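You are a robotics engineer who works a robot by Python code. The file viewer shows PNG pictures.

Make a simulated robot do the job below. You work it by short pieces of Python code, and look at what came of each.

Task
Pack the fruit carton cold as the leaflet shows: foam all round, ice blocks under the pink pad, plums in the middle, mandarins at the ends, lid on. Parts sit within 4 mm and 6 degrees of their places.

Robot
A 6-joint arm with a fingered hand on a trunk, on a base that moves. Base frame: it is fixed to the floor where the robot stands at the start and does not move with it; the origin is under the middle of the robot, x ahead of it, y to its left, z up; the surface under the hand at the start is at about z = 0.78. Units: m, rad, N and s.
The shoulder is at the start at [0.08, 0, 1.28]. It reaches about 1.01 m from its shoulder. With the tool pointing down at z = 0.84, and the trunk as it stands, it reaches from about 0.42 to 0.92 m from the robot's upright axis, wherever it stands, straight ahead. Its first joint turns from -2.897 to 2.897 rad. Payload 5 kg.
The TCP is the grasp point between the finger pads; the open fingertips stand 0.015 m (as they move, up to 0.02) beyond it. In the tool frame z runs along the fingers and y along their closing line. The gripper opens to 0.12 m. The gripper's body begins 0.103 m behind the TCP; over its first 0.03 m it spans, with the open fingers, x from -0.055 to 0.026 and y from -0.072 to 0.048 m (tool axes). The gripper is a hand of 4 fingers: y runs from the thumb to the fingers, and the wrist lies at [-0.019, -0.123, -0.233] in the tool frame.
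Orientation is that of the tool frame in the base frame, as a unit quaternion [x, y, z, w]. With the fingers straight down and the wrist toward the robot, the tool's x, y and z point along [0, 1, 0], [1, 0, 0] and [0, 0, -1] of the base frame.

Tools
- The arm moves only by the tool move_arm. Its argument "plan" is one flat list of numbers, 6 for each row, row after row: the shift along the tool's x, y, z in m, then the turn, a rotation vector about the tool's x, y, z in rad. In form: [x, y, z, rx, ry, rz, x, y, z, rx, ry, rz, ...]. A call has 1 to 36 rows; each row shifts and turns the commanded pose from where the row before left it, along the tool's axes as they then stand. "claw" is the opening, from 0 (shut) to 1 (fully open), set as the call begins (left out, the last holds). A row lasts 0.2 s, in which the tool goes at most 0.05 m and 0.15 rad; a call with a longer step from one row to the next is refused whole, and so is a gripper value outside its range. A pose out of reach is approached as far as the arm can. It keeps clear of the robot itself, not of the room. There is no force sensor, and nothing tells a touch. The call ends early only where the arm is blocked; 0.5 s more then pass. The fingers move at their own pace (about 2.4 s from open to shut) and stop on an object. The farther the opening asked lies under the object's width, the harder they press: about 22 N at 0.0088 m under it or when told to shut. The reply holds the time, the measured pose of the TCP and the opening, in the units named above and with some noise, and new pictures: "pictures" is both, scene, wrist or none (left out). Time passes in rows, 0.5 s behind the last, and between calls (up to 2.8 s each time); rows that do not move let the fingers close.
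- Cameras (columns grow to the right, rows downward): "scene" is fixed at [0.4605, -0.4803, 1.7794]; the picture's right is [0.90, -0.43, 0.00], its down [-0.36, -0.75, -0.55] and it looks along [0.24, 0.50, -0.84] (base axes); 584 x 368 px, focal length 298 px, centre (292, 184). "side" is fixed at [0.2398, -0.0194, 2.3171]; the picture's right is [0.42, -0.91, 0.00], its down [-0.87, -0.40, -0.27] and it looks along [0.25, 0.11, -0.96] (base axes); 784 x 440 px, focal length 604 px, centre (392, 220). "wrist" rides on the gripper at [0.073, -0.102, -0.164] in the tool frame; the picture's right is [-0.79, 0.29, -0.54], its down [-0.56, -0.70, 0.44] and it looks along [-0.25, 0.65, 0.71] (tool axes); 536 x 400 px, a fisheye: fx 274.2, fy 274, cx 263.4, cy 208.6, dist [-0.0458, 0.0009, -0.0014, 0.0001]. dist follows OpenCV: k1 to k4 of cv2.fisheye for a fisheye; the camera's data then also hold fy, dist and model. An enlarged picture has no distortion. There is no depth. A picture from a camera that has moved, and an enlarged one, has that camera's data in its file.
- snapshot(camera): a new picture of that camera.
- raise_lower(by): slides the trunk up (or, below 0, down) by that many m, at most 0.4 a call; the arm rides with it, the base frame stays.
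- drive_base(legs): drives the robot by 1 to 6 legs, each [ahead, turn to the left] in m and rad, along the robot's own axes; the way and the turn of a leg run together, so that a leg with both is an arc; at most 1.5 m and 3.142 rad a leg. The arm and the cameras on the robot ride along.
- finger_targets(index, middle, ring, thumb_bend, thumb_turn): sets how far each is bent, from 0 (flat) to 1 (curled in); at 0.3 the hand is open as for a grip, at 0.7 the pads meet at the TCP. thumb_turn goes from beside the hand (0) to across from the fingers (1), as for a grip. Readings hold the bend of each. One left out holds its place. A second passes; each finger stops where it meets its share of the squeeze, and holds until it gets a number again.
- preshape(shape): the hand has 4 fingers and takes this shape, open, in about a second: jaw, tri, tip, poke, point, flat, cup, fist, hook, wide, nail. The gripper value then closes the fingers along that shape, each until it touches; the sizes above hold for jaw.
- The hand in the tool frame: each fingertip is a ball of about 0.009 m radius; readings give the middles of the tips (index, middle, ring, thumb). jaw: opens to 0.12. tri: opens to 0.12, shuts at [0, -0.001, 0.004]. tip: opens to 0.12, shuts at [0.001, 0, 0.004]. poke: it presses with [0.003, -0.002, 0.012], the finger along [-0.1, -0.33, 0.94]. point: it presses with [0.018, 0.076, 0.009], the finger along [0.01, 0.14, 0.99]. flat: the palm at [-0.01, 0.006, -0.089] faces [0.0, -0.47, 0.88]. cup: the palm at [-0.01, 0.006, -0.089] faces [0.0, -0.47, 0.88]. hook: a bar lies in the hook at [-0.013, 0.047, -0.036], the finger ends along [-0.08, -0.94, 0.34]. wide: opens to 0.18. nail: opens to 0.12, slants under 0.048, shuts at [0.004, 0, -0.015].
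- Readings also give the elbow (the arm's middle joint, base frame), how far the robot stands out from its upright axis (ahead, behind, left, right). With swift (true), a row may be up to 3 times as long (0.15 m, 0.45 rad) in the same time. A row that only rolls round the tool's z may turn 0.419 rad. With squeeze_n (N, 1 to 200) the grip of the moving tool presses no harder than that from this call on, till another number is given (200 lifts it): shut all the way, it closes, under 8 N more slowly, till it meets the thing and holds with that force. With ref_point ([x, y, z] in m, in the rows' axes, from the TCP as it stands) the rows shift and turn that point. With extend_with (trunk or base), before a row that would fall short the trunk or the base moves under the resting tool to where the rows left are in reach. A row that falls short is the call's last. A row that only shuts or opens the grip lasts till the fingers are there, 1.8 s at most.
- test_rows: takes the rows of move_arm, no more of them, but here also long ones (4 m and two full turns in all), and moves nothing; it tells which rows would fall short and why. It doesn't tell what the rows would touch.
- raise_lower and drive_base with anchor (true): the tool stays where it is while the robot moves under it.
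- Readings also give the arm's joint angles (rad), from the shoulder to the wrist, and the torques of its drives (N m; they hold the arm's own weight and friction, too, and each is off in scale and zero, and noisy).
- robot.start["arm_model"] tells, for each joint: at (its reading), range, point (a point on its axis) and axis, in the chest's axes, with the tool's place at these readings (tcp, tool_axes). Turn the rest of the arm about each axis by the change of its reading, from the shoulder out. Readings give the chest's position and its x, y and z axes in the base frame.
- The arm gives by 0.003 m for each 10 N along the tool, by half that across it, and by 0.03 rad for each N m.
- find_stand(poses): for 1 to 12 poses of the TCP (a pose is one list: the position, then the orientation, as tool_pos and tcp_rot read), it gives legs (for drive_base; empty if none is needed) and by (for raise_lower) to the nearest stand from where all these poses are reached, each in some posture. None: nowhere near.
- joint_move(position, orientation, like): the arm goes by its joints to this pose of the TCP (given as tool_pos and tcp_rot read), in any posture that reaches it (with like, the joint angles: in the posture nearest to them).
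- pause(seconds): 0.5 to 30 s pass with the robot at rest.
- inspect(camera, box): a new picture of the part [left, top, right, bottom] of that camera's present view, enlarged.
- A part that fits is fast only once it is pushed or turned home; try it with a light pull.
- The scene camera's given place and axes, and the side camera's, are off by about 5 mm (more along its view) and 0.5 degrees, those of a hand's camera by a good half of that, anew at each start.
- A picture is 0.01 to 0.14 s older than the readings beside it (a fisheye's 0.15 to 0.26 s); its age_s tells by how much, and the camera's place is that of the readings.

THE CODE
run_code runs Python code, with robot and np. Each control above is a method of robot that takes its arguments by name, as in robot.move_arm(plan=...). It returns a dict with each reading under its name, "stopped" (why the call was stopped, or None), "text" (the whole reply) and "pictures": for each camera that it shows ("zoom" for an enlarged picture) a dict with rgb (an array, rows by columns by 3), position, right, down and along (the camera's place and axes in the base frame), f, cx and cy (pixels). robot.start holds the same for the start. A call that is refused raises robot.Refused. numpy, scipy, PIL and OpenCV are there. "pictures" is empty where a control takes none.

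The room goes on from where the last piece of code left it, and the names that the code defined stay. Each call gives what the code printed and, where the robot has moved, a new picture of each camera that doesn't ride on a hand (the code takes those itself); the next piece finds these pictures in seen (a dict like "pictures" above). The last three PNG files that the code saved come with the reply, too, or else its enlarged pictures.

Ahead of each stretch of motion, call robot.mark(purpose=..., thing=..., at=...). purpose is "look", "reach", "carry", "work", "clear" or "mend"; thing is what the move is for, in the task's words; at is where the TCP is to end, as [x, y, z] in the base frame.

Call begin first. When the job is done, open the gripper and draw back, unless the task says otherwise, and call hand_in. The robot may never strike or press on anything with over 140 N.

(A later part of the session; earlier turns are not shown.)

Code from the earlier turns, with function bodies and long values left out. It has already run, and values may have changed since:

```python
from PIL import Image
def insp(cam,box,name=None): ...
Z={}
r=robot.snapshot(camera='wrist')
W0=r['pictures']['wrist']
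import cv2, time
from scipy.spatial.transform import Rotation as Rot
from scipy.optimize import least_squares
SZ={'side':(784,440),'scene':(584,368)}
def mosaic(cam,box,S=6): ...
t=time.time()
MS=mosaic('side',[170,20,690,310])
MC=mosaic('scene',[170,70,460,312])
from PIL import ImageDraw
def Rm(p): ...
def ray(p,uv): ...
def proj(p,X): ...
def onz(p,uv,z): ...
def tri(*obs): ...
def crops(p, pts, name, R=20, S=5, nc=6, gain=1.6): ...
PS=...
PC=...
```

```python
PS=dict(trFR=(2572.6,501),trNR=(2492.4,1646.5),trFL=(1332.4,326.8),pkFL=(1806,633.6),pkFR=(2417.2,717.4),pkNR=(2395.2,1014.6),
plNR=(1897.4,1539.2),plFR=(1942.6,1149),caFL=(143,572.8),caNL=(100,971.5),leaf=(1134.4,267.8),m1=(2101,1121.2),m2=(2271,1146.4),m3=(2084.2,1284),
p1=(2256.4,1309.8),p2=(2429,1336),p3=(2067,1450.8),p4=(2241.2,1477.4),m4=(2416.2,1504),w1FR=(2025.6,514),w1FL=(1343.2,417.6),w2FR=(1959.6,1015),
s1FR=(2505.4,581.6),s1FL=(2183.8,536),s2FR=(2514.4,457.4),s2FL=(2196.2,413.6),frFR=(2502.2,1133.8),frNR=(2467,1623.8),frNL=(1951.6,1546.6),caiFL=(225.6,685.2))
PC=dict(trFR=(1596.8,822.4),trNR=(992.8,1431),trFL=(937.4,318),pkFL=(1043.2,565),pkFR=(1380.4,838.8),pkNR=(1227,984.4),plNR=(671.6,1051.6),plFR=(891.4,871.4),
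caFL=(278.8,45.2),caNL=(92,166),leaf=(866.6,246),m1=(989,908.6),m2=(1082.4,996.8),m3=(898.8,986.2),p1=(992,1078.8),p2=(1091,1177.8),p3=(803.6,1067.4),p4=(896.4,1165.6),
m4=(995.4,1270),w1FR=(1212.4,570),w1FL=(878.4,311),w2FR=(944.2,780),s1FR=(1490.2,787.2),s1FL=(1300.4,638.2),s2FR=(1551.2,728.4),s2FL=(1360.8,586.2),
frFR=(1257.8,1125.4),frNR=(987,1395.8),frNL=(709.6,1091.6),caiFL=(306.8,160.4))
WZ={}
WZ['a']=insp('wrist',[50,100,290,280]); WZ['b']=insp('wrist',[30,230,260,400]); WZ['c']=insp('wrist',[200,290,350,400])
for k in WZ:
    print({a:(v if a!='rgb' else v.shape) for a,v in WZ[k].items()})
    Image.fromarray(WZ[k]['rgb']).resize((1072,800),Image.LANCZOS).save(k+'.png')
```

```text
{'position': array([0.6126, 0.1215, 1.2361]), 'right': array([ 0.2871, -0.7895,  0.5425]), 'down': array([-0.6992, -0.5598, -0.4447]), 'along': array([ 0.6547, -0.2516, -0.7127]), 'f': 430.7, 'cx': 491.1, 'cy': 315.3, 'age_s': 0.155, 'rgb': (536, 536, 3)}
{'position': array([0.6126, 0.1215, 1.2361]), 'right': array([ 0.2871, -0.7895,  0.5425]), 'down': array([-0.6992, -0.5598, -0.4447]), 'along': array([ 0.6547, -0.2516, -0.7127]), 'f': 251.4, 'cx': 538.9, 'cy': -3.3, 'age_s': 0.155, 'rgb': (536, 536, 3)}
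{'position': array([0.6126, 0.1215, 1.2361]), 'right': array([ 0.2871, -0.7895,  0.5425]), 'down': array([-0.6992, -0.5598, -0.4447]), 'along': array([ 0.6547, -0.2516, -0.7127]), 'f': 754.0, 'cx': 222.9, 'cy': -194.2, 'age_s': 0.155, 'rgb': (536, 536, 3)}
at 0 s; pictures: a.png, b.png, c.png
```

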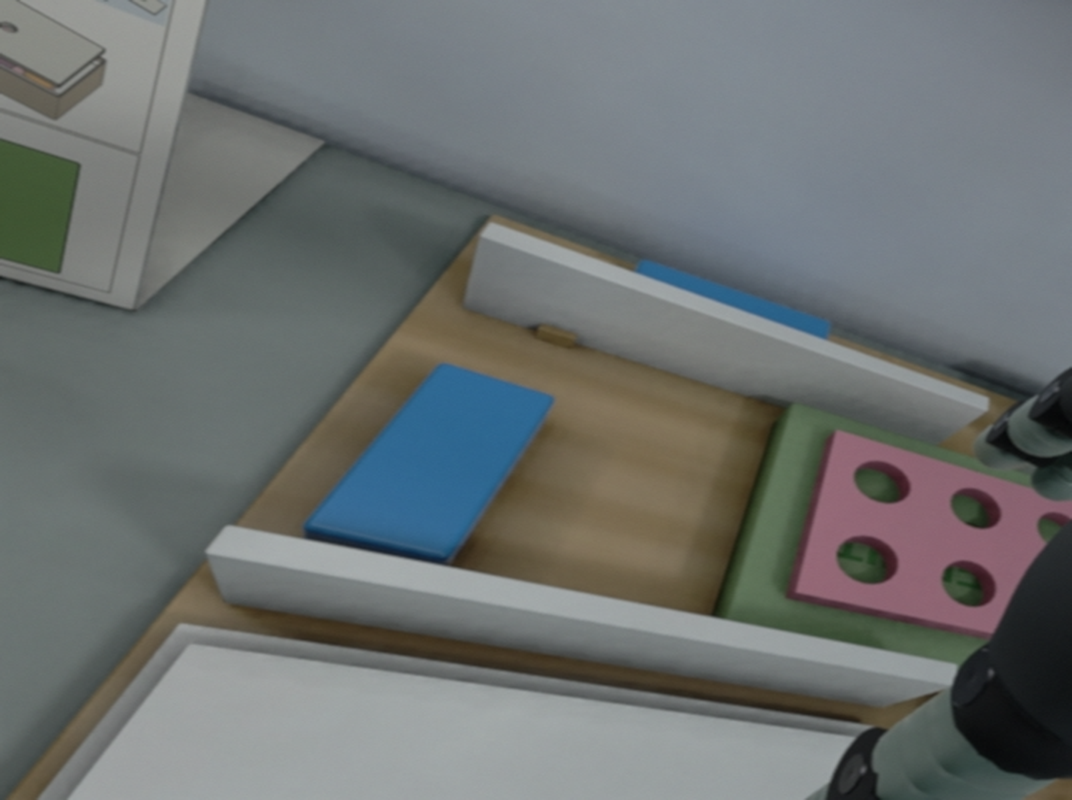

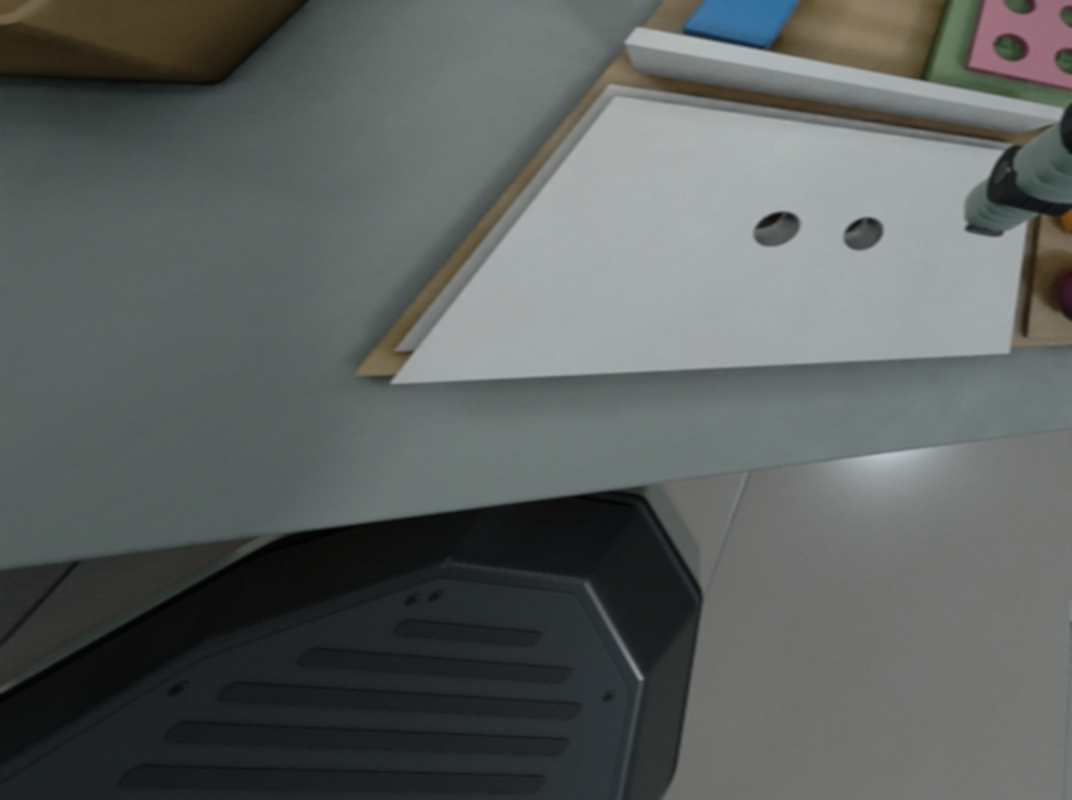

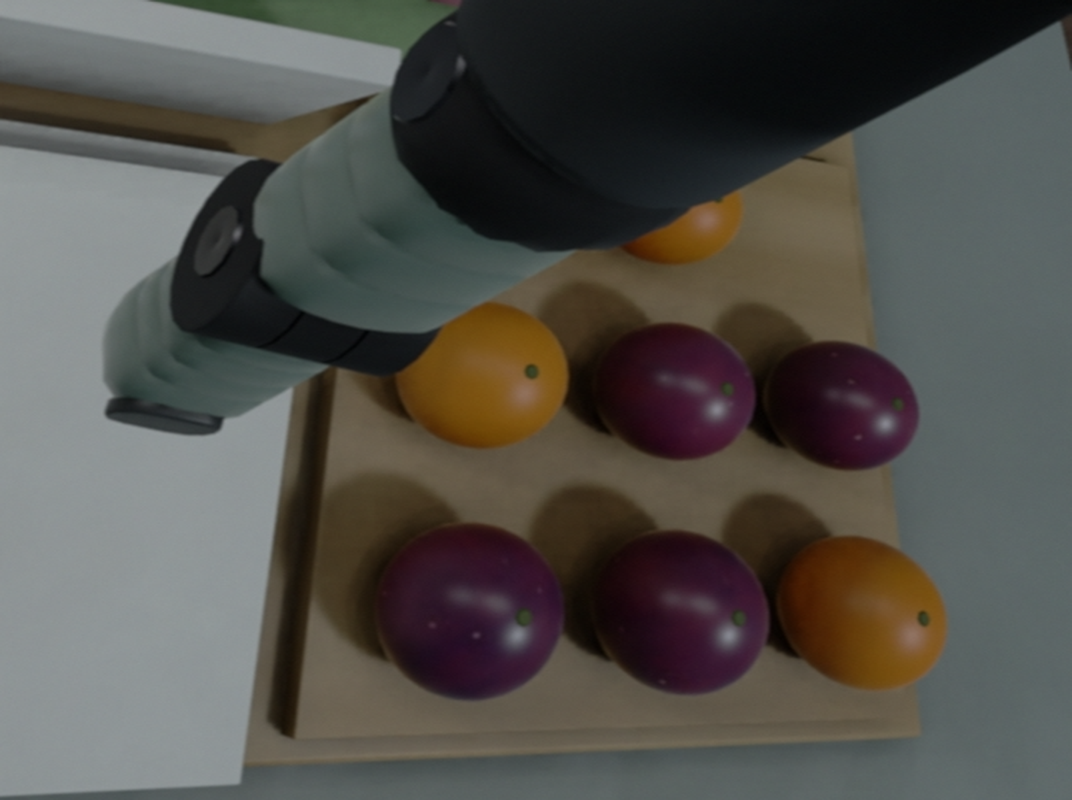

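```python
def cv_(d): return {k:(u/2,v/1.4925) for k,(u,v) in d.items()}
PWa=cv_(dict(leaf=(326,143),trFL=(492,214),w1FL=(490,222),w1FR=(989,398),pkFL=(835,430),pkNL=(793,591),w2FL=(226,525),w2NL=(206,551),plFL=(188,644),pl2FL=(181,623)))
PWb=cv_(dict(plNL=(390,383),pl2NL=(394,351),trNL=(354,376),plNR=(1011,353)))
PWc=cv_(dict(m3=(531,372),p1=(728,389),p2=(897,405),p3=(523,618),p4=(739,618),m4=(924,618),w2FR=(400,49),plNR=(241,782),frNL=(294,738),trNR=(921,738)))
crops(WZ['a'],PWa,'t1.png',R=10,S=10);crops(WZ['b'],PWb,'t2.png',R=10,S=10);crops(WZ['c'],PWc,'t3.png',R=10,S=10)
def vstack(names,out):
    ims=[Image.open(n) for n in names]; W=max(i.width for i in ims); im=Image.new('RGB',(W,sum(i.height for i in ims))); y=0
    for i in ims: im.paste(i,(0,y)); y+=i.height
    im.save(out)
    import os
    for n in names: os.remove(n)
vstack(['t1.png','t2.png','t3.png'],'a.png')
PS2=dict(w2FL=(1252,914),w2NL=(1246,946),w2NR=(1955,1047),w2NRb=(1930,1098),w2NLb=(1252,1002),plFL=(1246,1045),pl2FL=(1232,1028),plNL=(1183,1428),pl2NL=(1167,1405),trNL=(1138,1438),pl2FR=(1916,1130),
 w1NL=(1338,450),w1NR=(2020,545),w1NLb=(1340,527),s1NR=(2500,612),s1NL=(2180,567),s2NR=(2510,488),s2NL=(2192,445),
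 lidFL=(1750,588),lidFR=(2470,686),lidNR=(2445,1090),lidNRb=(2425,1112),iaFL=(1346,644),iaFR=(1466,662),iaNL=(1292,906),ibFL=(1516,365),ibFR=(1794,392),caFR=(870,582),caNR=(856,982),caNRb=(882,1062),caNLb=(186,1055),caFRb=(902,690))
crops(MS,PS2,'b.png')
PC2=dict(pkNL=(889,688),pkNLb=(889,699),pkNRb=(1224,995),plFL=(574,571),pl2FL=(581,561),pl2FR=(893,859),plNRb=(671,1061),w2NR=(927,795),w2NRb=(917,857),w1NL=(864,321),w1NR=(1198,581),w1FRb=(1187,645),s1NR=(1476,801),s1NL=(1286,651),s2NR=(1538,741),s2NL=(1346,599),
 lidFL=(1038,533),lidFR=(1433,851),lidNR=(1224,1058),lidNRb=(1219,1076),lidNL=(845,686),iaFL=(801,429),iaFR=(849,471),iaNL=(659,517),iaNR=(715,566),ibFL=(1003,369),ibFR=(1143,465),caNLb=(136,278),h1=(590,759),h2=(646,817))
crops(MC,PC2,'c.png')
```

```text
at 0 s; pictures: a.png, b.png, c.png
```

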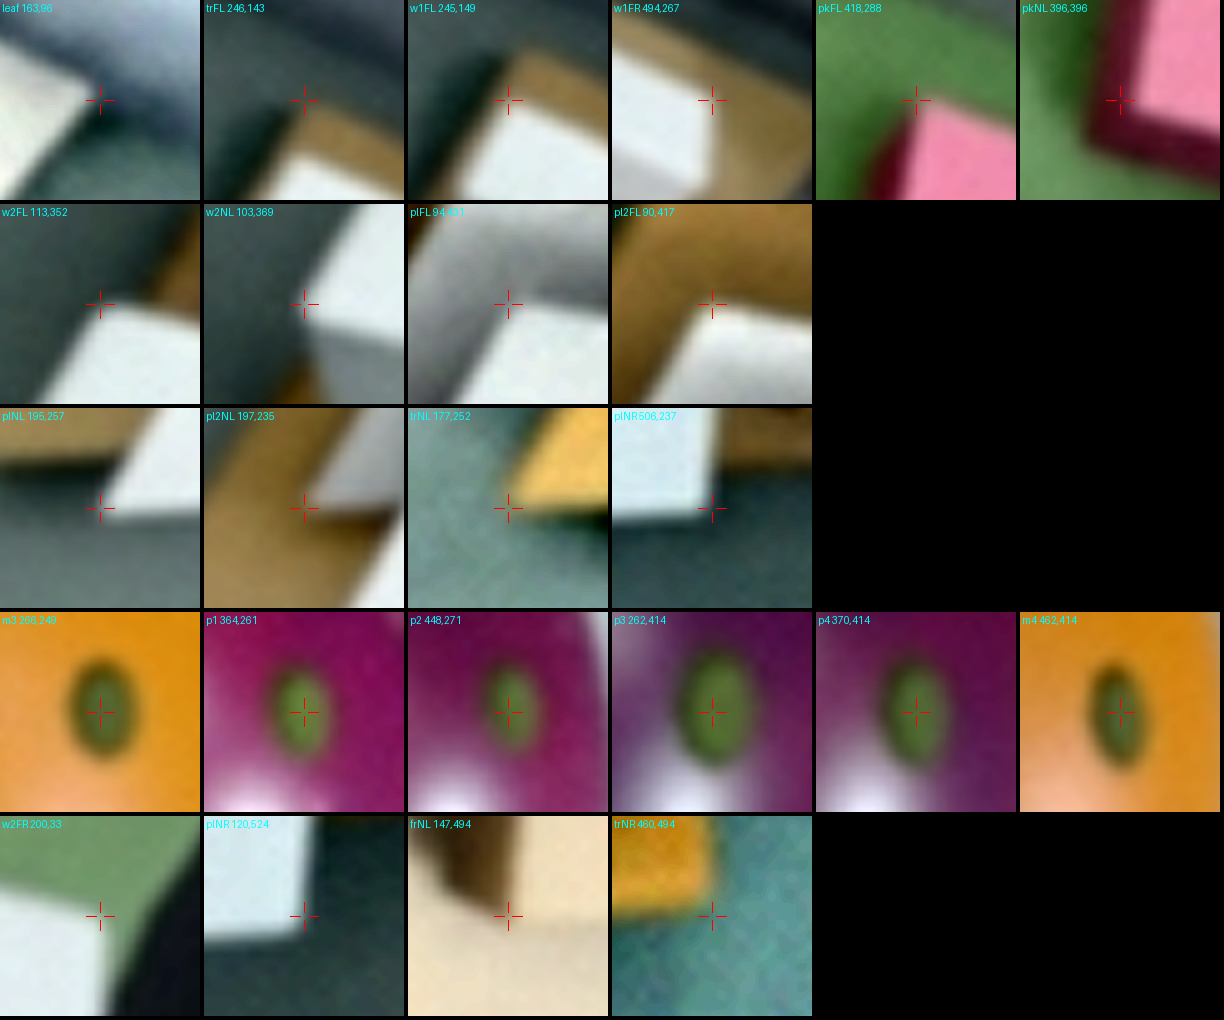

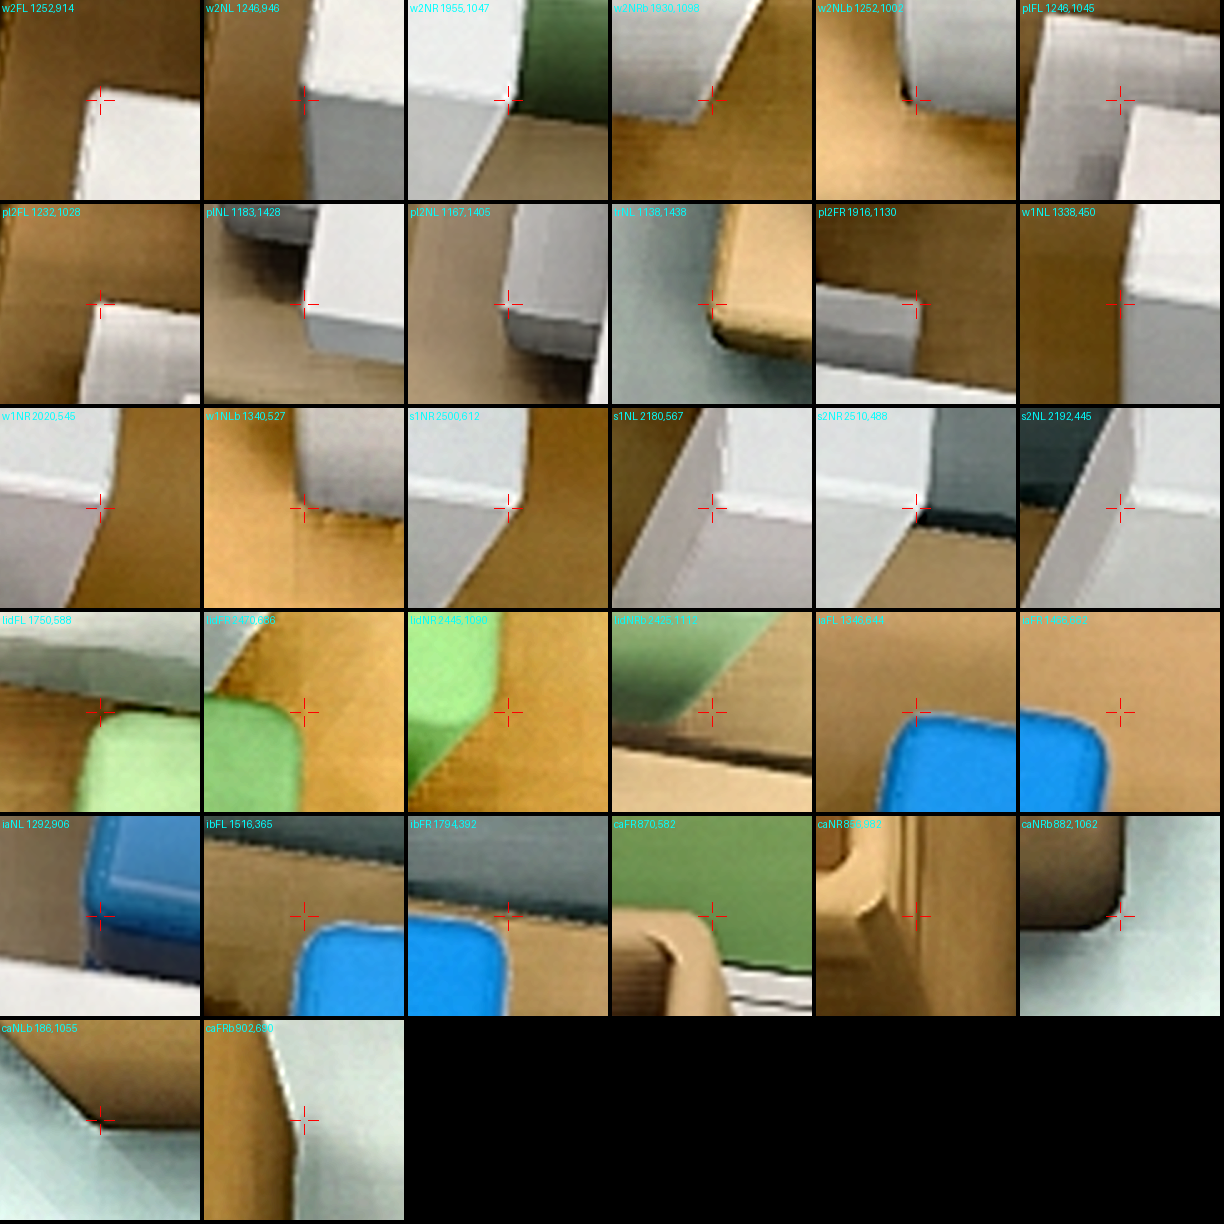

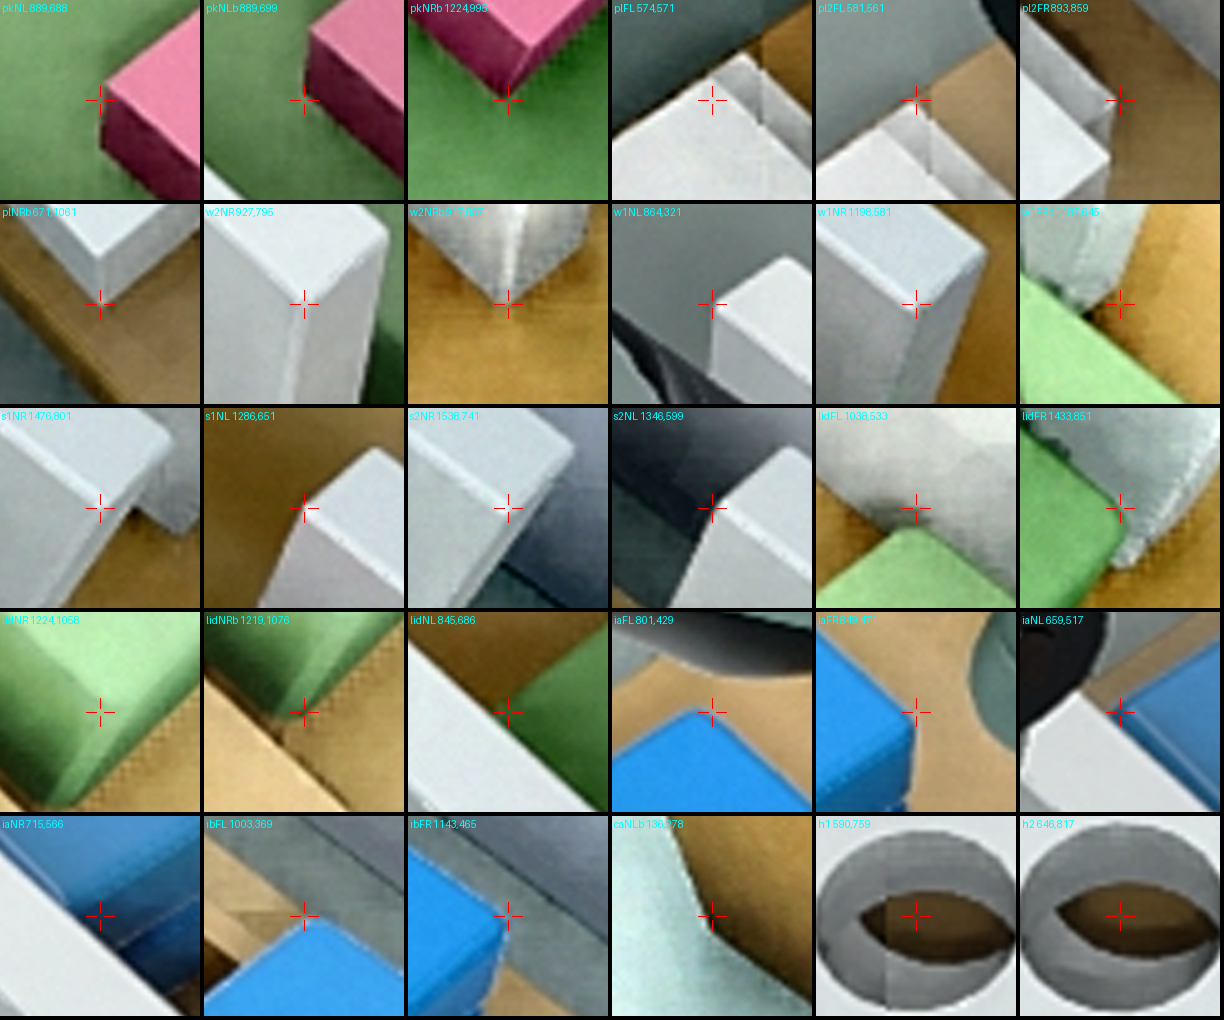

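```python
def ref(pts,clicks,S=5,T=204):
    out={}
    for k,(X,Y) in clicks.items():
        u,v=pts[k]; out[k]=(u+((X%T)-(T-4)/2)/S,v+((Y%T)-(T-4)/2)/S)
    return out
PWa=ref(PWa,dict(leaf=(98,92),trFL=(305,98),w1FL=(509,98),w1FR=(716,96),pkFL=(920,96),pkNL=(1132,112),w2FL=(101,301),w2NL=(296,312),plFL=(510,301),pl2FL=(707,302)),S=10)
PWb=ref(PWb,dict(plNL=(98,518),pl2NL=(300,512),trNL=(500,512),plNR=(708,518)),S=10)
PWc=ref(PWc,dict(m3=(103,709),p1=(301,713),p2=(512,710),p3=(715,710),p4=(914,712),m4=(1119,715),w2FR=(106,913),plNR=(302,934),frNL=(510,925),trNR=(712,914)),S=10)
PS.update(ref(PS2,dict(w2FL=(91,87),w2NL=(301,92),w2NR=(517,99),w2NRb=(695,126),w2NLb=(908,108),plFL=(1133,103),pl2FL=(97,302),plNL=(304,313),pl2NL=(502,311),trNL=(708,318),pl2FR=(924,299),
 w1NL=(1122,294),w1NR=(112,501),w1NLb=(300,507),s1NR=(521,505),s1NL=(717,511),s2NR=(927,507),s2NL=(1128,503),lidFL=(92,708),lidFR=(305,704),lidNR=(490,735),iaFL=(900,708),iaFR=(1115,722),iaNL=(80,925),ibFL=(305,919),ibFR=(513,923),caNRb=(1124,930),caNLb=(98,1130))))
PC.update(ref(PC2,dict(pkNL=(102,87),pkNLb=(304,96),pkNRb=(503,98),plFL=(713,79),pl2FL=(914,101),pl2FR=(1117,99),plNRb=(101,308),w2NR=(303,309),w2NRb=(503,308),w1NL=(713,302),w1NR=(918,314),s1NR=(104,514),s1NL=(302,507),s2NR=(512,518),s2NL=(712,504),
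 lidFL=(910,522),lidFR=(1130,522),lidNR=(100,716),iaFL=(700,703),iaFR=(921,722),iaNL=(1108,710),ibFL=(316,915),ibFR=(513,919),caNLb=(711,932),h1=(917,920),h2=(1121,917))))
PWb['h1']=(776/2,228.5/1.4925); PWb['h2']=(863/2,233/1.4925)
def pose_of(r): return np.array(r['tool_pos'],float),Rot.from_quat(r['tcp_rot']).as_matrix()
OBS=[]  # (picture, camera key, name, uv, sigma px)
def addobs(p,cam,pts,sig):
    q={k:v for k,v in p.items() if k!='rgb'}
    for k,uv in pts.items(): OBS.append((q,cam,k,np.array(uv,float),sig))
addobs(MS,'side',PS,0.7); addobs(MC,'scene',PC,0.5)
addobs(WZ['a'],'wrist',PWa,0.4);addobs(WZ['b'],'wrist',PWb,0.4);addobs(WZ['c'],'wrist',PWc,0.5)
CAL={c:np.zeros(6) for c in ('side','scene','wrist')}
def corr(p,cam,c=None):
    c=CAL[cam] if c is None else c
    R=Rm(p); U,_,Vt=np.linalg.svd(R); R=U@Vt
    q=dict(p); q['position']=np.array(p['position'])+R.T@c[:3]
    R2=Rot.from_rotvec(c[3:]).as_matrix()@R
    q['right'],q['down'],q['along']=R2
    return q
LEVEL=[['trFR','trNR','trFL','trNL'],['pkFL','pkFR','pkNR','pkNL'],['plNR','plFR','plFL','plNL','h1','h2'],['m1','m2','m3','m4'],['p1','p2','p3','p4'],
 ['w1FR','w1FL','w2FR','s1FR','s1FL','s2FR','s2FL','w2FL','w2NL','w2NR','w1NL','w1NR','s1NR','s1NL','s2NR','s2NL'],['frFR','frNR','frNL'],['caFL','caNL'],['pl2FL','pl2NL','pl2FR'],['lidFL','lidFR','lidNR'],['iaFL','iaFR','iaNL','ibFL','ibFR']]
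HANDOBS=[] # (picture, cam, name, uv, sig, (pos,R)) points fixed in the tool frame
HP={}; HPprior={}
def BA(verbose=True):
    global PT
    names=[n for n in dict.fromkeys(o[2] for o in OBS) if len(set((o[1],tuple(np.round(o[0]['position'],2))) for o in OBS if o[2]==n))>1]
    X0=np.array([tri(*[(corr(o[0],o[1]),o[3]) for o in OBS if o[2]==n])[0] for n in names]); idx={n:i for i,n in enumerate(names)}
    hn=list(HP); hi={n:i for i,n in enumerate(hn)}
    groups={}
    for o in OBS:
        if o[2] in idx: groups.setdefault(id(o[0]),[]).append(o)
    hg={}
    for o in HANDOBS: hg.setdefault(id(o[0]),[]).append(o)
    cams=['side','scene','wrist']; N=len(names)
    def res(x,det=False):
        C={c:x[6*i:6*i+6] for i,c in enumerate(cams)}; X=x[18:18+3*N].reshape(-1,3); Hh=x[18+3*N:].reshape(-1,3); r=[]; D=[]
        for g in groups.values():
            q=corr(g[0][0],g[0][1],C[g[0][1]])
            e=(proj(q,X[[idx[o[2]] for o in g]])-np.array([o[3] for o in g]))/np.array([o[4] for o in g])[:,None]; r.append(e.ravel())
            if det: D+=[(o[1],o[2],np.round(a,1)) for o,a in zip(g,e)]
        for g in hg.values():
            q=corr(g[0][0],g[0][1],C[g[0][1]]); P,R=g[0][5]
            e=(proj(q,Hh[[hi[o[2]] for o in g]]@R.T+P)-np.array([o[3] for o in g]))/np.array([o[4] for o in g])[:,None]; r.append(e.ravel())
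            if det: D+=[(o[1],o[2],np.round(a,1)) for o,a in zip(g,e)]
        for n,(v,s) in HPprior.items(): r.append((Hh[hi[n]]-v)/s)
        for L in LEVEL:
            z=X[[idx[n] for n in L if n in idx],2]
            if len(z)>1: r.append((z-z.mean())/0.0004)
        for c in cams:
            k=0.55 if c=='wrist' else 1
            r.append(C[c]/(k*np.array([.004,.004,.007,.006,.006,.006])))
        return D if det else np.concatenate(r)
    x0=np.concatenate([CAL[c] for c in cams]+[X0.ravel()]+[HP[n] for n in hn])
    s=least_squares(res,x0,loss='soft_l1',f_scale=2,x_scale=0.001)
    for i,c in enumerate(cams): CAL[c]=s.x[6*i:6*i+6]
    PT={n:s.x[18+3*i:21+3*i] for n,i in idx.items()}
    for n,i in hi.items(): HP[n]=s.x[18+3*N+3*i:21+3*N+3*i]
    cov=np.linalg.inv(s.jac.T@s.jac); sd=np.sqrt(np.diag(cov))
    if verbose:
        print('rms',np.sqrt(np.mean(s.fun**2))); print(CAL); print('sd of first point',sd[18:21])
        print([d for d in res(s.x,True) if np.abs(d[2]).max()>2.5])
BA()
for k,v in PT.items(): print(k,v)
```

```text
rms 0.6663865250595257
{'side': array([ 0.0011,  0.0014, -0.0029, -0.0039,  0.0013,  0.0011]), 'scene': array([0.0001, 0.0009, 0.0062, 0.0006, 0.0021, 0.0001]), 'wrist': array([-0.    , -0.0006, -0.0008,  0.0028, -0.0024,  0.0017])}
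sd of first point [0.0047 0.0032 0.0043]
[('side', 'trNR', array([-0.8,  4.3])), ('side', 'frNL', array([-0.6, -3. ])), ('side', 'iaNL', array([ 0.6, -3.3])), ('scene', 'iaNL', array([-2.7,  1.4]))]
trFR [ 1.1869 -0.2178  0.7826]
trNR [ 0.663  -0.3668  0.7825]
trFL [1.026  0.3456 0.7827]
pkFL [0.9507 0.0774 0.8328]
pkFR [ 1.0269 -0.1843  0.8327]
pkNR [ 0.8917 -0.2234  0.8329]
plNR [ 0.5935 -0.1173  0.8135]
plFR [ 0.7603 -0.0698  0.8131]
caFL [0.6493 0.738  0.8852]
caNL [0.4829 0.6627 0.8854]
leaf [1.019  0.4463 0.7745]
m1 [ 0.7924 -0.1256  0.8364]
m2 [ 0.8123 -0.1956  0.8364]
m3 [ 0.7223 -0.1456  0.8364]
p1 [ 0.7423 -0.2157  0.8366]
p2 [ 0.7621 -0.2858  0.8365]
p3 [ 0.6523 -0.1655  0.8366]
p4 [ 0.6723 -0.2356  0.8364]
m4 [ 0.6924 -0.3057  0.8362]
w1FR [1.0297 0.0097 0.8635]
w1FL [0.9459 0.3027 0.8633]
w2FR [ 0.801  -0.0518  0.8632]
s1FR [ 1.0875 -0.1936  0.8633]
s1FL [ 1.0492 -0.0577  0.8632]
s2FR [ 1.1462 -0.1768  0.8633]
s2FL [ 1.1072 -0.041   0.8632]
frFR [ 0.878  -0.2913  0.7907]
frNR [ 0.6669 -0.3516  0.7907]
frNL [ 0.6064 -0.1403  0.7907]
caiFL [0.6473 0.7324 0.777 ]
w2FL [0.7169 0.2406 0.8632]
w2NL [0.7029 0.2362 0.8632]
w2NR [ 0.787  -0.0565  0.8632]
w2NRb [ 0.7872 -0.056   0.7843]
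plFL [0.6764 0.2237 0.8132]
pl2FL [0.6854 0.2365 0.7987]
plNL [0.5096 0.1757 0.8133]
pl2NL [0.5184 0.1888 0.7987]
trNL [0.5024 0.1953 0.7826]
pl2FR [ 0.7692 -0.0566  0.7988]
w1NL [0.9319 0.2985 0.8633]
w1NR [1.0161 0.0053 0.8631]
s1NR [ 1.0741 -0.1979  0.863 ]
s1NL [ 1.0349 -0.0619  0.8633]
s2NR [ 1.1325 -0.1814  0.8631]
s2NL [ 1.0928 -0.0452  0.8634]
lidFL [0.9683 0.1106 0.8167]
lidFR [ 1.0601 -0.2019  0.8169]
lidNR [ 0.8723 -0.2563  0.8171]
iaFL [0.8655 0.2654 0.8184]
iaFR [0.8789 0.2117 0.8188]
iaNL [0.7412 0.2346 0.8186]
ibFL [1.0254 0.2512 0.8184]
ibFR [1.0658 0.1297 0.8188]
caNLb [0.483  0.661  0.7725]
pkNL [0.8149 0.0377 0.8327]
h1 [0.6272 0.0798 0.8132]
h2 [0.6423 0.0273 0.8132]
at 0 s; pictures: none, as the robot has not moved
```

```python
S0=robot.start['pictures']['side']; C0=robot.start['pictures']['scene']
a=insp('side',[590,0,784,110],'a.png'); b=insp('scene',[370,0,584,160],'b.png')
print(a['f'],a['cx'],a['cy'],b['f'],b['cx'],b['cy']); ZA,ZB=a,b
cS=corr(MS,'side'); cC=corr(MC,'scene')
th=np.radians(15.95); U=np.array([np.cos(th),np.sin(th),0]); V=np.array([-np.sin(th),np.cos(th),0])
def uv(X): return np.array([X@U,X@V,X[2]])
for n,q in dict(edge1=(0,1440),edge2=(1270,1625),backR=(2930,514),leafL=(175,522),leafR=(1072,635)).items():
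    X=onz(cS,q,0.7735); print(n,X,uv(X))
for n in ('w1FL','w1FR','plFL','plFR','trNR','trFR','s2FR','caFL','caNL','leaf'): print(n,uv(PT[n]))
X,e=tri((cS,(1080,110)),(corr(C0,'scene'),(311,64.5))); print('leaf top',X,e)
c=insp('side',[240,250,480,440],'c.png')
```

```text
2417.8 -784.0 880.0 686.4 -87.6 423.2
edge1 [0.2963 0.6464 0.7735] [0.4625 0.5401 0.7735]
edge2 [0.4553 0.1103 0.7735] [ 0.468  -0.0191  0.7735]
backR [ 1.2564 -0.373   0.7735] [ 1.1055 -0.7039  0.7735]
leafL [0.7105 0.7967 0.7735] [0.9021 0.5708 0.7735]
leafR [0.8352 0.39   0.7735] [0.9103 0.1455 0.7735]
w1FL [0.9927 0.0311 0.8633]
w1FR [ 0.9927 -0.2737  0.8635]
plFL [0.7119 0.0292 0.8132]
plFR [ 0.7118 -0.276   0.8131]
trNR [ 0.5367 -0.5349  0.7825]
trFR [ 1.0813 -0.5355  0.7826]
s2FR [ 1.0535 -0.4849  0.8633]
caFL [0.8271 0.5312 0.8852]
caNL [0.6465 0.5044 0.8854]
leaf [1.1024 0.1491 0.7745]
leaf top [0.9479 0.4099 1.0597] [16.6, 16.6]
at 0 s; pictures: a.png, b.png, c.png
```

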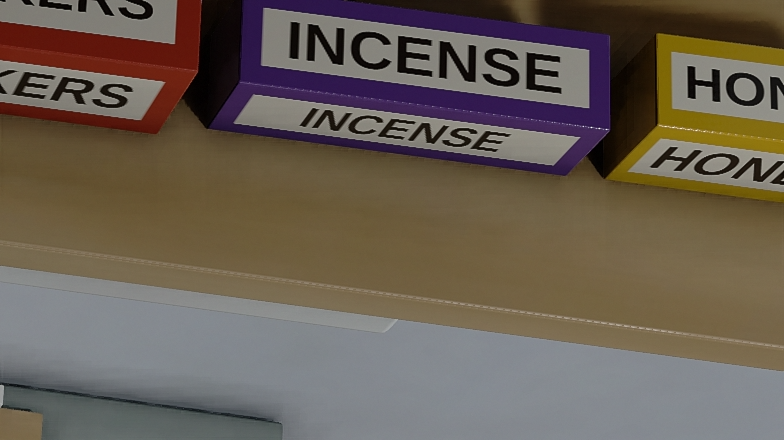

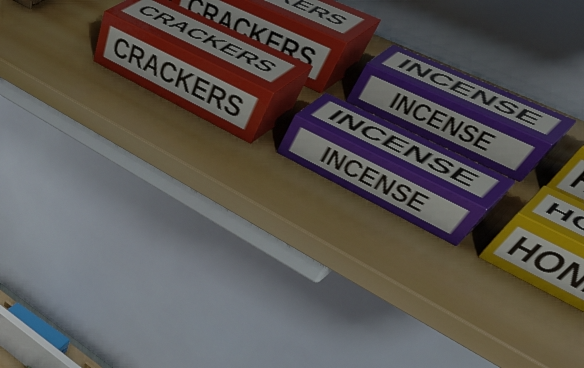

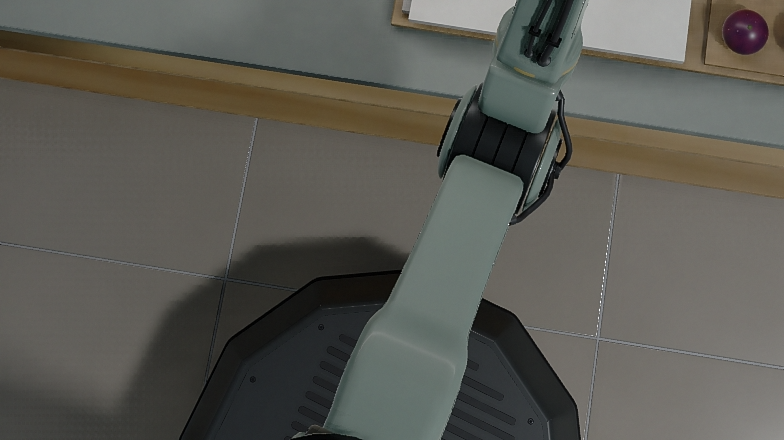

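```python
za=corr(ZA,'side'); zb=corr(ZB,'scene')
for n,(p,q) in dict(incL=((207,127),(277,151)),incR=((567,175),(457,244)),lamp=((387,332),(318,283)),crack=((157,133),(250,142))).items():
    X,e=tri((za,p),(zb,q)); print(n,uv(X),e)
zs=tri((za,(207,127)),(zb,(277,151)))[0][2]
print('shelf edge',uv(onz(za,(400,293),zs)),uv(onz(za,(400,318),zs-0.022)))
print('base',[onz(corr(c,'side'),q,0.15) for q in ((320,278),(515,314),(230,340))])
print('rail',[uv(onz(corr(c,'side'),(250,117),z)) for z in (0.15,0.2,0.3)])
AM=robot.start['arm_model']; q0=np.array(AM['at']); RG=np.array(AM['range']); AP=np.array(AM['point']); AA=np.array(AM['axis'])
T0=np.array(AM['tcp']); R0=np.array(AM['tool_axes']).T
JI=[0,1,3,4,5,6]
def rodr(a,t):
    a=a/np.linalg.norm(a); K=np.array([[0,-a[2],a[1]],[a[2],0,-a[0]],[-a[1],a[0],0]]); return np.eye(3)+np.sin(t)*K+(1-np.cos(t))*K@K
def fk(q):
    R=np.eye(3); t=np.zeros(3); pts={}; axs={}
    for i in JI:
        pts[i]=R@AP[i]+t; axs[i]=R@AA[i]
        Ri=rodr(AA[i],q[i]-q0[i]); t=R@(AP[i]-Ri@AP[i])+t; R=R@Ri
    return R@T0+t,R@R0,pts,axs
def Rz(a): return rodr(np.array([0,0,1.]),a)
def ik(P,R,stand,qi=None):
    # stand: x,y,heading,chest z
    Rb=Rz(stand[2]); o=np.array([stand[0],stand[1],stand[3]])
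    Pc=Rb.T@(P-o); Rc=Rb.T@R
    q=(q0.copy() if qi is None else np.array(qi,float))
    if qi is None: q[0]=-np.arctan2(Pc[1],Pc[0]); q[5]=-1.5; q[3]=1.2
    for it in range(100):
        p,r,pts,axs=fk(q)
        e=np.concatenate([Pc-p,0.3*Rot.from_matrix(Rc@r.T).as_rotvec()])
        if np.linalg.norm(e)<1e-5: break
        J=np.array([np.concatenate([np.cross(axs[i],p-pts[i]),0.3*axs[i]]) for i in JI]).T
        dq=J.T@np.linalg.solve(J@J.T+1e-4*np.eye(6),e); dq*=min(1,0.3/np.abs(dq).max())
        q[JI]+=dq; q=np.clip(q,RG[:,0],RG[:,1])
    p,r,pts,axs=fk(q)
    return q,np.linalg.norm(e),Rb@pts[3]+o,Rb@pts[5]+o
def Rdown(yaw):
    y=np.array([np.cos(yaw),np.sin(yaw),0]); z=np.array([0,0,-1.]); return np.array([np.cross(y,z),y,z]).T
print(ik(np.array([0.7134,0.0484,1.072]),Rdown(0),(0,0,0,1.2795)))
# carton
for n,q in dict(caFR=(871,580),caNR=(852,984)).items(): print(n,onz(cS,q,0.8853))
print(PT['caFL'],PT['caNL'])
```

```text
incL [ 0.8705 -0.4095  1.421 ] [0.6, 0.6]
incR [ 0.8696 -0.5598  1.4224] [0.7, 0.7]
lamp [ 0.8095 -0.5049  1.3813] [0.5, 0.5]
crack [ 0.8634 -0.3882  1.4218] [0.3, 0.3]
shelf edge [ 0.8031 -0.4916  1.421 ] [ 0.8054 -0.5018  1.399 ]
base [array([0.2139, 0.2122, 0.15  ]), array([ 0.2897, -0.0757,  0.15  ]), array([0.0774, 0.2937, 0.15  ])]
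rail [array([0.4859, 0.2971, 0.15  ]), array([0.4799, 0.2883, 0.2   ]), array([0.4678, 0.2707, 0.3   ])]
(array([-0.0566,  0.7969,  0.    ,  1.8578, -0.0377, -2.0071,  0.0292]), np.float64(0.0009751224776981672), array([0.3976, 0.018 , 1.0227]), array([0.5905, 0.0289, 1.305 ]))
caFR [0.7788 0.4505 0.8853]
caNR [0.6105 0.3741 0.8853]
[0.6493 0.738  0.8852] [0.4829 0.6627 0.8854]
at 0 s; pictures: none, as the robot has not moved
```

```python
r=robot.snapshot(camera='scene'); print(r.keys()); print(r['text'])
CC=np.array([0.6304,0.5563,0]); ca=np.radians(24.2); CU=np.array([np.cos(ca),np.sin(ca),0]); CV=np.array([-np.sin(ca),np.cos(ca),0]); EZ=np.array([0,0,1.])
d2r=np.radians
def tb(u,v,z): return u*U+v*V+z*EZ
def cb(u,v,z): return CC+u*CU+v*CV+z*EZ
def Rt(yaw,pitch=0,roll=0):
    # yaw of the closing line (deg); then turns about the tool's x (pitch) and y (roll)
    return Rdown(d2r(yaw))@rodr(np.array([1.,0,0]),d2r(pitch))@rodr(np.array([0,1.,0]),d2r(roll))
KP=dict(plate=(tb(.625,-.123,.80),Rt(106)),plateUp=(tb(.625,-.123,.92),Rt(106)),cMid=(cb(0,0,.79),Rt(114)),cUp=(cb(0,0,.93),Rt(114)),
 w2=(tb(.748,-.118,.86),Rt(16)),w2up=(tb(.748,-.118,.99),Rt(16)),w1=(tb(.985,-.121,.86),Rt(16)),far=(cb(.08,0,.9),Rt(24)),farUp=(cb(.08,0,.99),Rt(24)),near=(cb(-.08,0,.9),Rt(24)),nearUp=(cb(-.08,0,.99),Rt(24)),
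 s1=(tb(.985,-.414,.86),Rt(16)),s1r=(tb(.985,-.414,.86),Rt(16,0,-20)),s2=(tb(1.046,-.414,.86),Rt(16)),s2r=(tb(1.046,-.414,.86),Rt(16,0,-35)),left=(cb(0,.146,.9),Rt(114)),leftr=(cb(0,.146,.9),Rt(114,0,-20)),right=(cb(0,-.146,.9),Rt(114)),rightUp=(cb(0,-.146,.99),Rt(114)),rightrUp=(cb(0,-.146,.99),Rt(114,0,-35)),
 iceA=(tb(.84,-.01,.80),Rt(106)),iceB=(tb(1.03,-.1,.80),Rt(16)),iceL=(cb(0,.10,.81),Rt(114)),iceR=(cb(0,-.1,.81),Rt(114)),pad=(tb(.866,-.323,.83),Rt(61)),padC=(cb(0,0,.83),Rt(69)),
 fr=(tb(.58,-.34,.82),Rt(16)),frL=(cb(.03,.1,.84),Rt(60)),lid=(tb(.866,-.323,.80),Rt(16)))
for (su,sv,cz) in ((.15,-.10,1.28),(.15,-.10,1.22),(.15,-.15,1.22)):
    b=tb(su,sv,0); st=(b[0],b[1],th,cz); print('stand',su,sv,cz)
    for k,(P,R) in KP.items():
        q,e,el,wr=ik(P,R,st); print('  %-8s err %.3f'%(k,e),np.round(q[JI],2),'elbow',np.round(uv(el),2))
p1=insp('scene',[90,240,250,368],'a.png'); p2=insp('side',[250,350,460,440],'b.png')
```

```text
dict_keys(['stopped', 'text', 'taken', 'pictures'])
taken
stand 0.15 -0.1 1.28
  plate    err 0.078 [ 0.34  0.23  1.89  0.78 -2.01 -1.47] elbow [ 0.35 -0.14  0.89]
  plateUp  err 0.175 [ 0.38  0.43  2.06  1.06 -2.01 -1.09] elbow [ 0.42 -0.18  0.93]
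  cMid     err 0.000 [-0.54  0.8   0.88  0.59 -1.42 -1.18] elbow [0.5  0.07 1.02]
  cUp      err 0.000 [-0.54  0.88  1.14  0.59 -1.7  -0.99] elbow [0.52 0.08 1.05]
  w2       err 0.000 [ 0.09  0.21  2.11  0.06 -1.68 -0.07] elbow [ 0.35 -0.11  0.89]
  w2up     err 0.019 [ 0.09  0.46  2.24  0.06 -2.01 -0.05] elbow [ 0.44 -0.12  0.93]
  w1       err 0.000 [ 0.06  0.74  1.2   0.04 -1.3  -0.06] elbow [ 0.53 -0.12  1.01]
  far      err 0.000 [-0.73  0.84  1.14 -0.34 -1.42  0.54] elbow [0.47 0.12 1.04]
  farUp    err 0.000 [-0.73  0.93  1.22 -0.34 -1.59  0.48] elbow [0.49 0.13 1.07]
  near     err 0.000 [-0.9   0.54  1.71 -0.43 -1.73  0.57] elbow [0.38 0.09 0.95]
  nearUp   err 0.000 [-0.9   0.67  1.78 -0.45 -1.91  0.48] elbow [0.41 0.12 0.99]
  s1       err 0.000 [ 0.49  1.06  0.57  0.33 -1.06 -0.56] elbow [ 0.56 -0.27  1.11]
  s1r      err 0.000 [ 0.38  0.89  0.89 -0.03 -1.06 -0.49] elbow [ 0.55 -0.23  1.05]
  s2       err 0.040 [ 0.45  1.31  0.03  0.34 -0.77 -0.6 ] elbow [ 0.59 -0.27  1.21]
  s2r      err 0.001 [ 0.28  1.18  0.21 -0.49 -0.62 -0.2 ] elbow [ 0.61 -0.21  1.16]
  left     err 0.000 [-0.73  1.17  0.45  0.55 -1.27 -1.05] elbow [0.52 0.16 1.15]
  leftr    err 0.000 [-0.8   0.86  1.07  0.33 -1.28 -1.02] elbow [0.46 0.14 1.04]
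  right    err 0.000 [-0.33  0.74  1.33  0.66 -1.86 -1.12] elbow [ 0.52 -0.    1.  ]
  rightUp  err 0.000 [-0.33  0.85  1.4   0.71 -2.   -1.  ] elbow [0.54 0.01 1.04]
  rightrUp err 0.000 [-0.38  0.54  1.93  0.5  -1.72 -1.27] elbow [ 0.46 -0.01  0.95]
  iceA     err 0.000 [ 0.05  0.7   1.11  0.66 -1.79 -1.47] elbow [ 0.52 -0.12  0.99]
  iceB     err 0.000 [ 0.03  0.87  0.78  0.02 -1.   -0.04] elbow [ 0.57 -0.11  1.05]
  iceL     err 0.000 [-0.68  1.04  0.46  0.59 -1.2  -1.17] elbow [0.52 0.13 1.11]
  iceR     err 0.000 [-0.4   0.7   1.14  0.62 -1.63 -1.21] elbow [0.5  0.01 0.99]
  pad      err 0.000 [ 0.52  0.77  1.06  0.62 -1.62 -1.21] elbow [ 0.5  -0.25  1.01]
  padC     err 0.000 [-0.64  0.59  1.38  0.17 -1.35 -0.27] elbow [0.44 0.06 0.96]
  fr       err 0.000 [ 0.85  0.04  2.2   0.48 -1.75 -0.65] elbow [ 0.26 -0.14  0.87]
  frL      err 0.000 [-0.78  0.81  1.   -0.01 -1.17  0.01] elbow [0.46 0.13 1.03]
  lid      err 0.000 [ 0.44  0.52  1.42  0.27 -1.35 -0.42] elbow [ 0.44 -0.2   0.95]
stand 0.15 -0.1 1.22
  plate    err 0.130 [ 0.36  0.31  1.99  0.9  -2.01 -1.3 ] elbow [ 0.38 -0.16  0.84]
  plateUp  err 0.205 [ 0.39  0.56  2.09  1.27 -2.01 -0.84] elbow [ 0.46 -0.2   0.9 ]
  cMid     err 0.000 [-0.54  0.82  1.02  0.59 -1.56 -1.09] elbow [0.51 0.07 0.97]
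  cUp      err 0.000 [-0.54  0.95  1.19  0.6  -1.8  -0.92] elbow [0.53 0.08 1.01]
  w2       err 0.000 [ 0.09  0.31  2.18  0.06 -1.85 -0.06] elbow [ 0.39 -0.12  0.84]
  w2up     err 0.090 [ 0.1   0.62  2.26  0.07 -2.01 -0.03] elbow [ 0.5  -0.13  0.91]
  w1       err 0.000 [ 0.06  0.79  1.28  0.04 -1.43 -0.06] elbow [ 0.55 -0.12  0.96]
  far      err 0.000 [-0.73  0.9   1.2  -0.34 -1.54  0.5 ] elbow [0.49 0.13 1.  ]
  farUp    err 0.000 [-0.73  1.02  1.23 -0.34 -1.68  0.45] elbow [0.5  0.14 1.04]
  near     err 0.000 [-0.9   0.62  1.76 -0.44 -1.86  0.51] elbow [0.4  0.11 0.91]
  nearUp   err 0.006 [-0.9   0.78  1.79 -0.48 -2.01  0.42] elbow [0.43 0.14 0.96]
  s1       err 0.000 [ 0.49  1.06  0.73  0.3  -1.22 -0.51] elbow [ 0.56 -0.27  1.06]
  s1r      err 0.000 [ 0.38  0.92  1.   -0.03 -1.2  -0.5 ] elbow [ 0.55 -0.23  1.01]
  s2       err 0.028 [ 0.45  1.39  0.03  0.33 -0.84 -0.58] elbow [ 0.6  -0.28  1.18]
  s2r      err 0.000 [ 0.28  1.09  0.59 -0.36 -0.89 -0.37] elbow [ 0.59 -0.2   1.06]
  left     err 0.000 [-0.73  1.17  0.61  0.53 -1.41 -0.97] elbow [0.52 0.16 1.1 ]
  leftr    err 0.000 [-0.8   0.91  1.14  0.32 -1.4  -0.98] elbow [0.47 0.15 1.  ]
  right    err 0.000 [-0.33  0.81  1.39  0.69 -1.96 -1.04] elbow [0.53 0.   0.97]
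  rightUp  err 0.029 [-0.33  0.94  1.42  0.74 -2.01 -0.92] elbow [0.56 0.01 1.01]
  rightrUp err 0.000 [-0.38  0.65  1.95  0.52 -1.84 -1.2 ] elbow [0.49 0.   0.92]
  iceA     err 0.000 [ 0.05  0.73  1.22  0.69 -1.9  -1.37] elbow [ 0.53 -0.12  0.94]
  iceB     err 0.000 [ 0.03  0.88  0.93  0.02 -1.16 -0.03] elbow [ 0.57 -0.11  0.99]
  iceL     err 0.000 [-0.68  1.    0.7   0.56 -1.38 -1.05] elbow [0.51 0.13 1.03]
  iceR     err 0.000 [-0.4   0.73  1.24  0.63 -1.75 -1.12] elbow [0.51 0.02 0.94]
  pad      err 0.000 [ 0.52  0.81  1.16  0.63 -1.74 -1.13] elbow [ 0.51 -0.26  0.97]
  padC     err 0.000 [-0.64  0.65  1.47  0.17 -1.49 -0.24] elbow [0.45 0.07 0.92]
  fr       err 0.000 [ 0.85  0.13  2.29  0.5  -1.92 -0.55] elbow [ 0.29 -0.17  0.82]
  frL      err 0.000 [-0.78  0.85  1.1  -0.01 -1.31  0.01] elbow [0.47 0.13 0.98]
  lid      err 0.000 [ 0.44  0.57  1.52  0.26 -1.49 -0.38] elbow [ 0.46 -0.21  0.9 ]
stand 0.15 -0.15 1.22
  plate    err 0.105 [ 0.24  0.28  2.03  0.87 -2.01 -1.22] elbow [ 0.38 -0.19  0.84]
  plateUp  err 0.187 [ 0.27  0.53  2.14  1.21 -2.01 -0.78] elbow [ 0.46 -0.21  0.89]
  cMid     err 0.000 [-0.61  0.92  0.82  0.57 -1.44 -1.09] elbow [0.51 0.05 1.  ]
  cUp      err 0.000 [-0.61  1.03  1.02  0.57 -1.69 -0.93] elbow [0.53 0.06 1.04]
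  w2       err 0.000 [-0.03  0.31  2.19 -0.02 -1.85  0.02] elbow [ 0.39 -0.14  0.84]
  w2up     err 0.091 [-0.03  0.62  2.27 -0.02 -2.01  0.01] elbow [ 0.5  -0.14  0.91]
  w1       err 0.000 [-0.01  0.79  1.29 -0.01 -1.43  0.01] elbow [ 0.55 -0.15  0.96]
  far      err 0.000 [-0.78  1.    0.98 -0.37 -1.45  0.59] elbow [0.49 0.11 1.03]
  farUp    err 0.000 [-0.78  1.11  1.02 -0.37 -1.59  0.53] elbow [0.5  0.12 1.07]
  near     err 0.000 [-0.95  0.7   1.61 -0.46 -1.8   0.58] elbow [0.4  0.09 0.93]
  nearUp   err 0.000 [-0.95  0.84  1.63 -0.49 -1.96  0.5 ] elbow [0.42 0.12 0.98]
  s1       err 0.000 [ 0.42  0.97  0.92  0.26 -1.3  -0.42] elbow [ 0.56 -0.3   1.02]
  s1r      err 0.000 [ 0.31  0.87  1.11 -0.08 -1.26 -0.43] elbow [ 0.55 -0.25  0.99]
  s2       err 0.009 [ 0.39  1.39  0.03  0.31 -0.82 -0.52] elbow [ 0.61 -0.3   1.19]
  s2r      err 0.000 [ 0.21  1.02  0.73 -0.4  -0.98 -0.33] elbow [ 0.59 -0.23  1.04]
  left     err 0.020 [-0.78  1.3   0.33  0.52 -1.25 -0.99] elbow [0.52 0.13 1.15]
  leftr    err 0.000 [-0.85  1.03  0.89  0.3  -1.26 -0.97] elbow [0.47 0.13 1.04]
  right    err 0.000 [-0.4   0.85  1.3   0.66 -1.88 -1.02] elbow [ 0.53 -0.02  0.98]
  rightUp  err 0.000 [-0.4   0.98  1.33  0.7  -2.01 -0.91] elbow [ 0.56 -0.01  1.02]
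  rightrUp err 0.000 [-0.47  0.68  1.88  0.44 -1.78 -1.18] elbow [ 0.49 -0.02  0.93]
  iceA     err 0.000 [-0.03  0.73  1.22  0.68 -1.86 -1.31] elbow [ 0.53 -0.14  0.94]
  iceB     err 0.000 [-0.04  0.88  0.93 -0.03 -1.16  0.05] elbow [ 0.57 -0.13  0.99]
  iceL     err 0.008 [-0.73  1.15  0.41  0.55 -1.21 -1.08] elbow [0.52 0.11 1.09]
  iceR     err 0.000 [-0.47  0.79  1.13  0.61 -1.66 -1.1 ] elbow [ 0.51 -0.01  0.96]
  pad      err 0.000 [ 0.45  0.74  1.29  0.62 -1.75 -1.04] elbow [ 0.5  -0.28  0.95]
  padC     err 0.000 [-0.71  0.73  1.32  0.13 -1.42 -0.2 ] elbow [0.46 0.04 0.94]
  fr       err 0.000 [ 0.75  0.06  2.39  0.45 -1.91 -0.48] elbow [ 0.28 -0.19  0.82]
  frL      err 0.000 [-0.83  0.98  0.85 -0.04 -1.18  0.07] elbow [0.47 0.12 1.02]
  lid      err 0.000 [ 0.36  0.53  1.59  0.21 -1.51 -0.31] elbow [ 0.45 -0.23  0.89]
at 0 s; pictures: a.png, b.png
```

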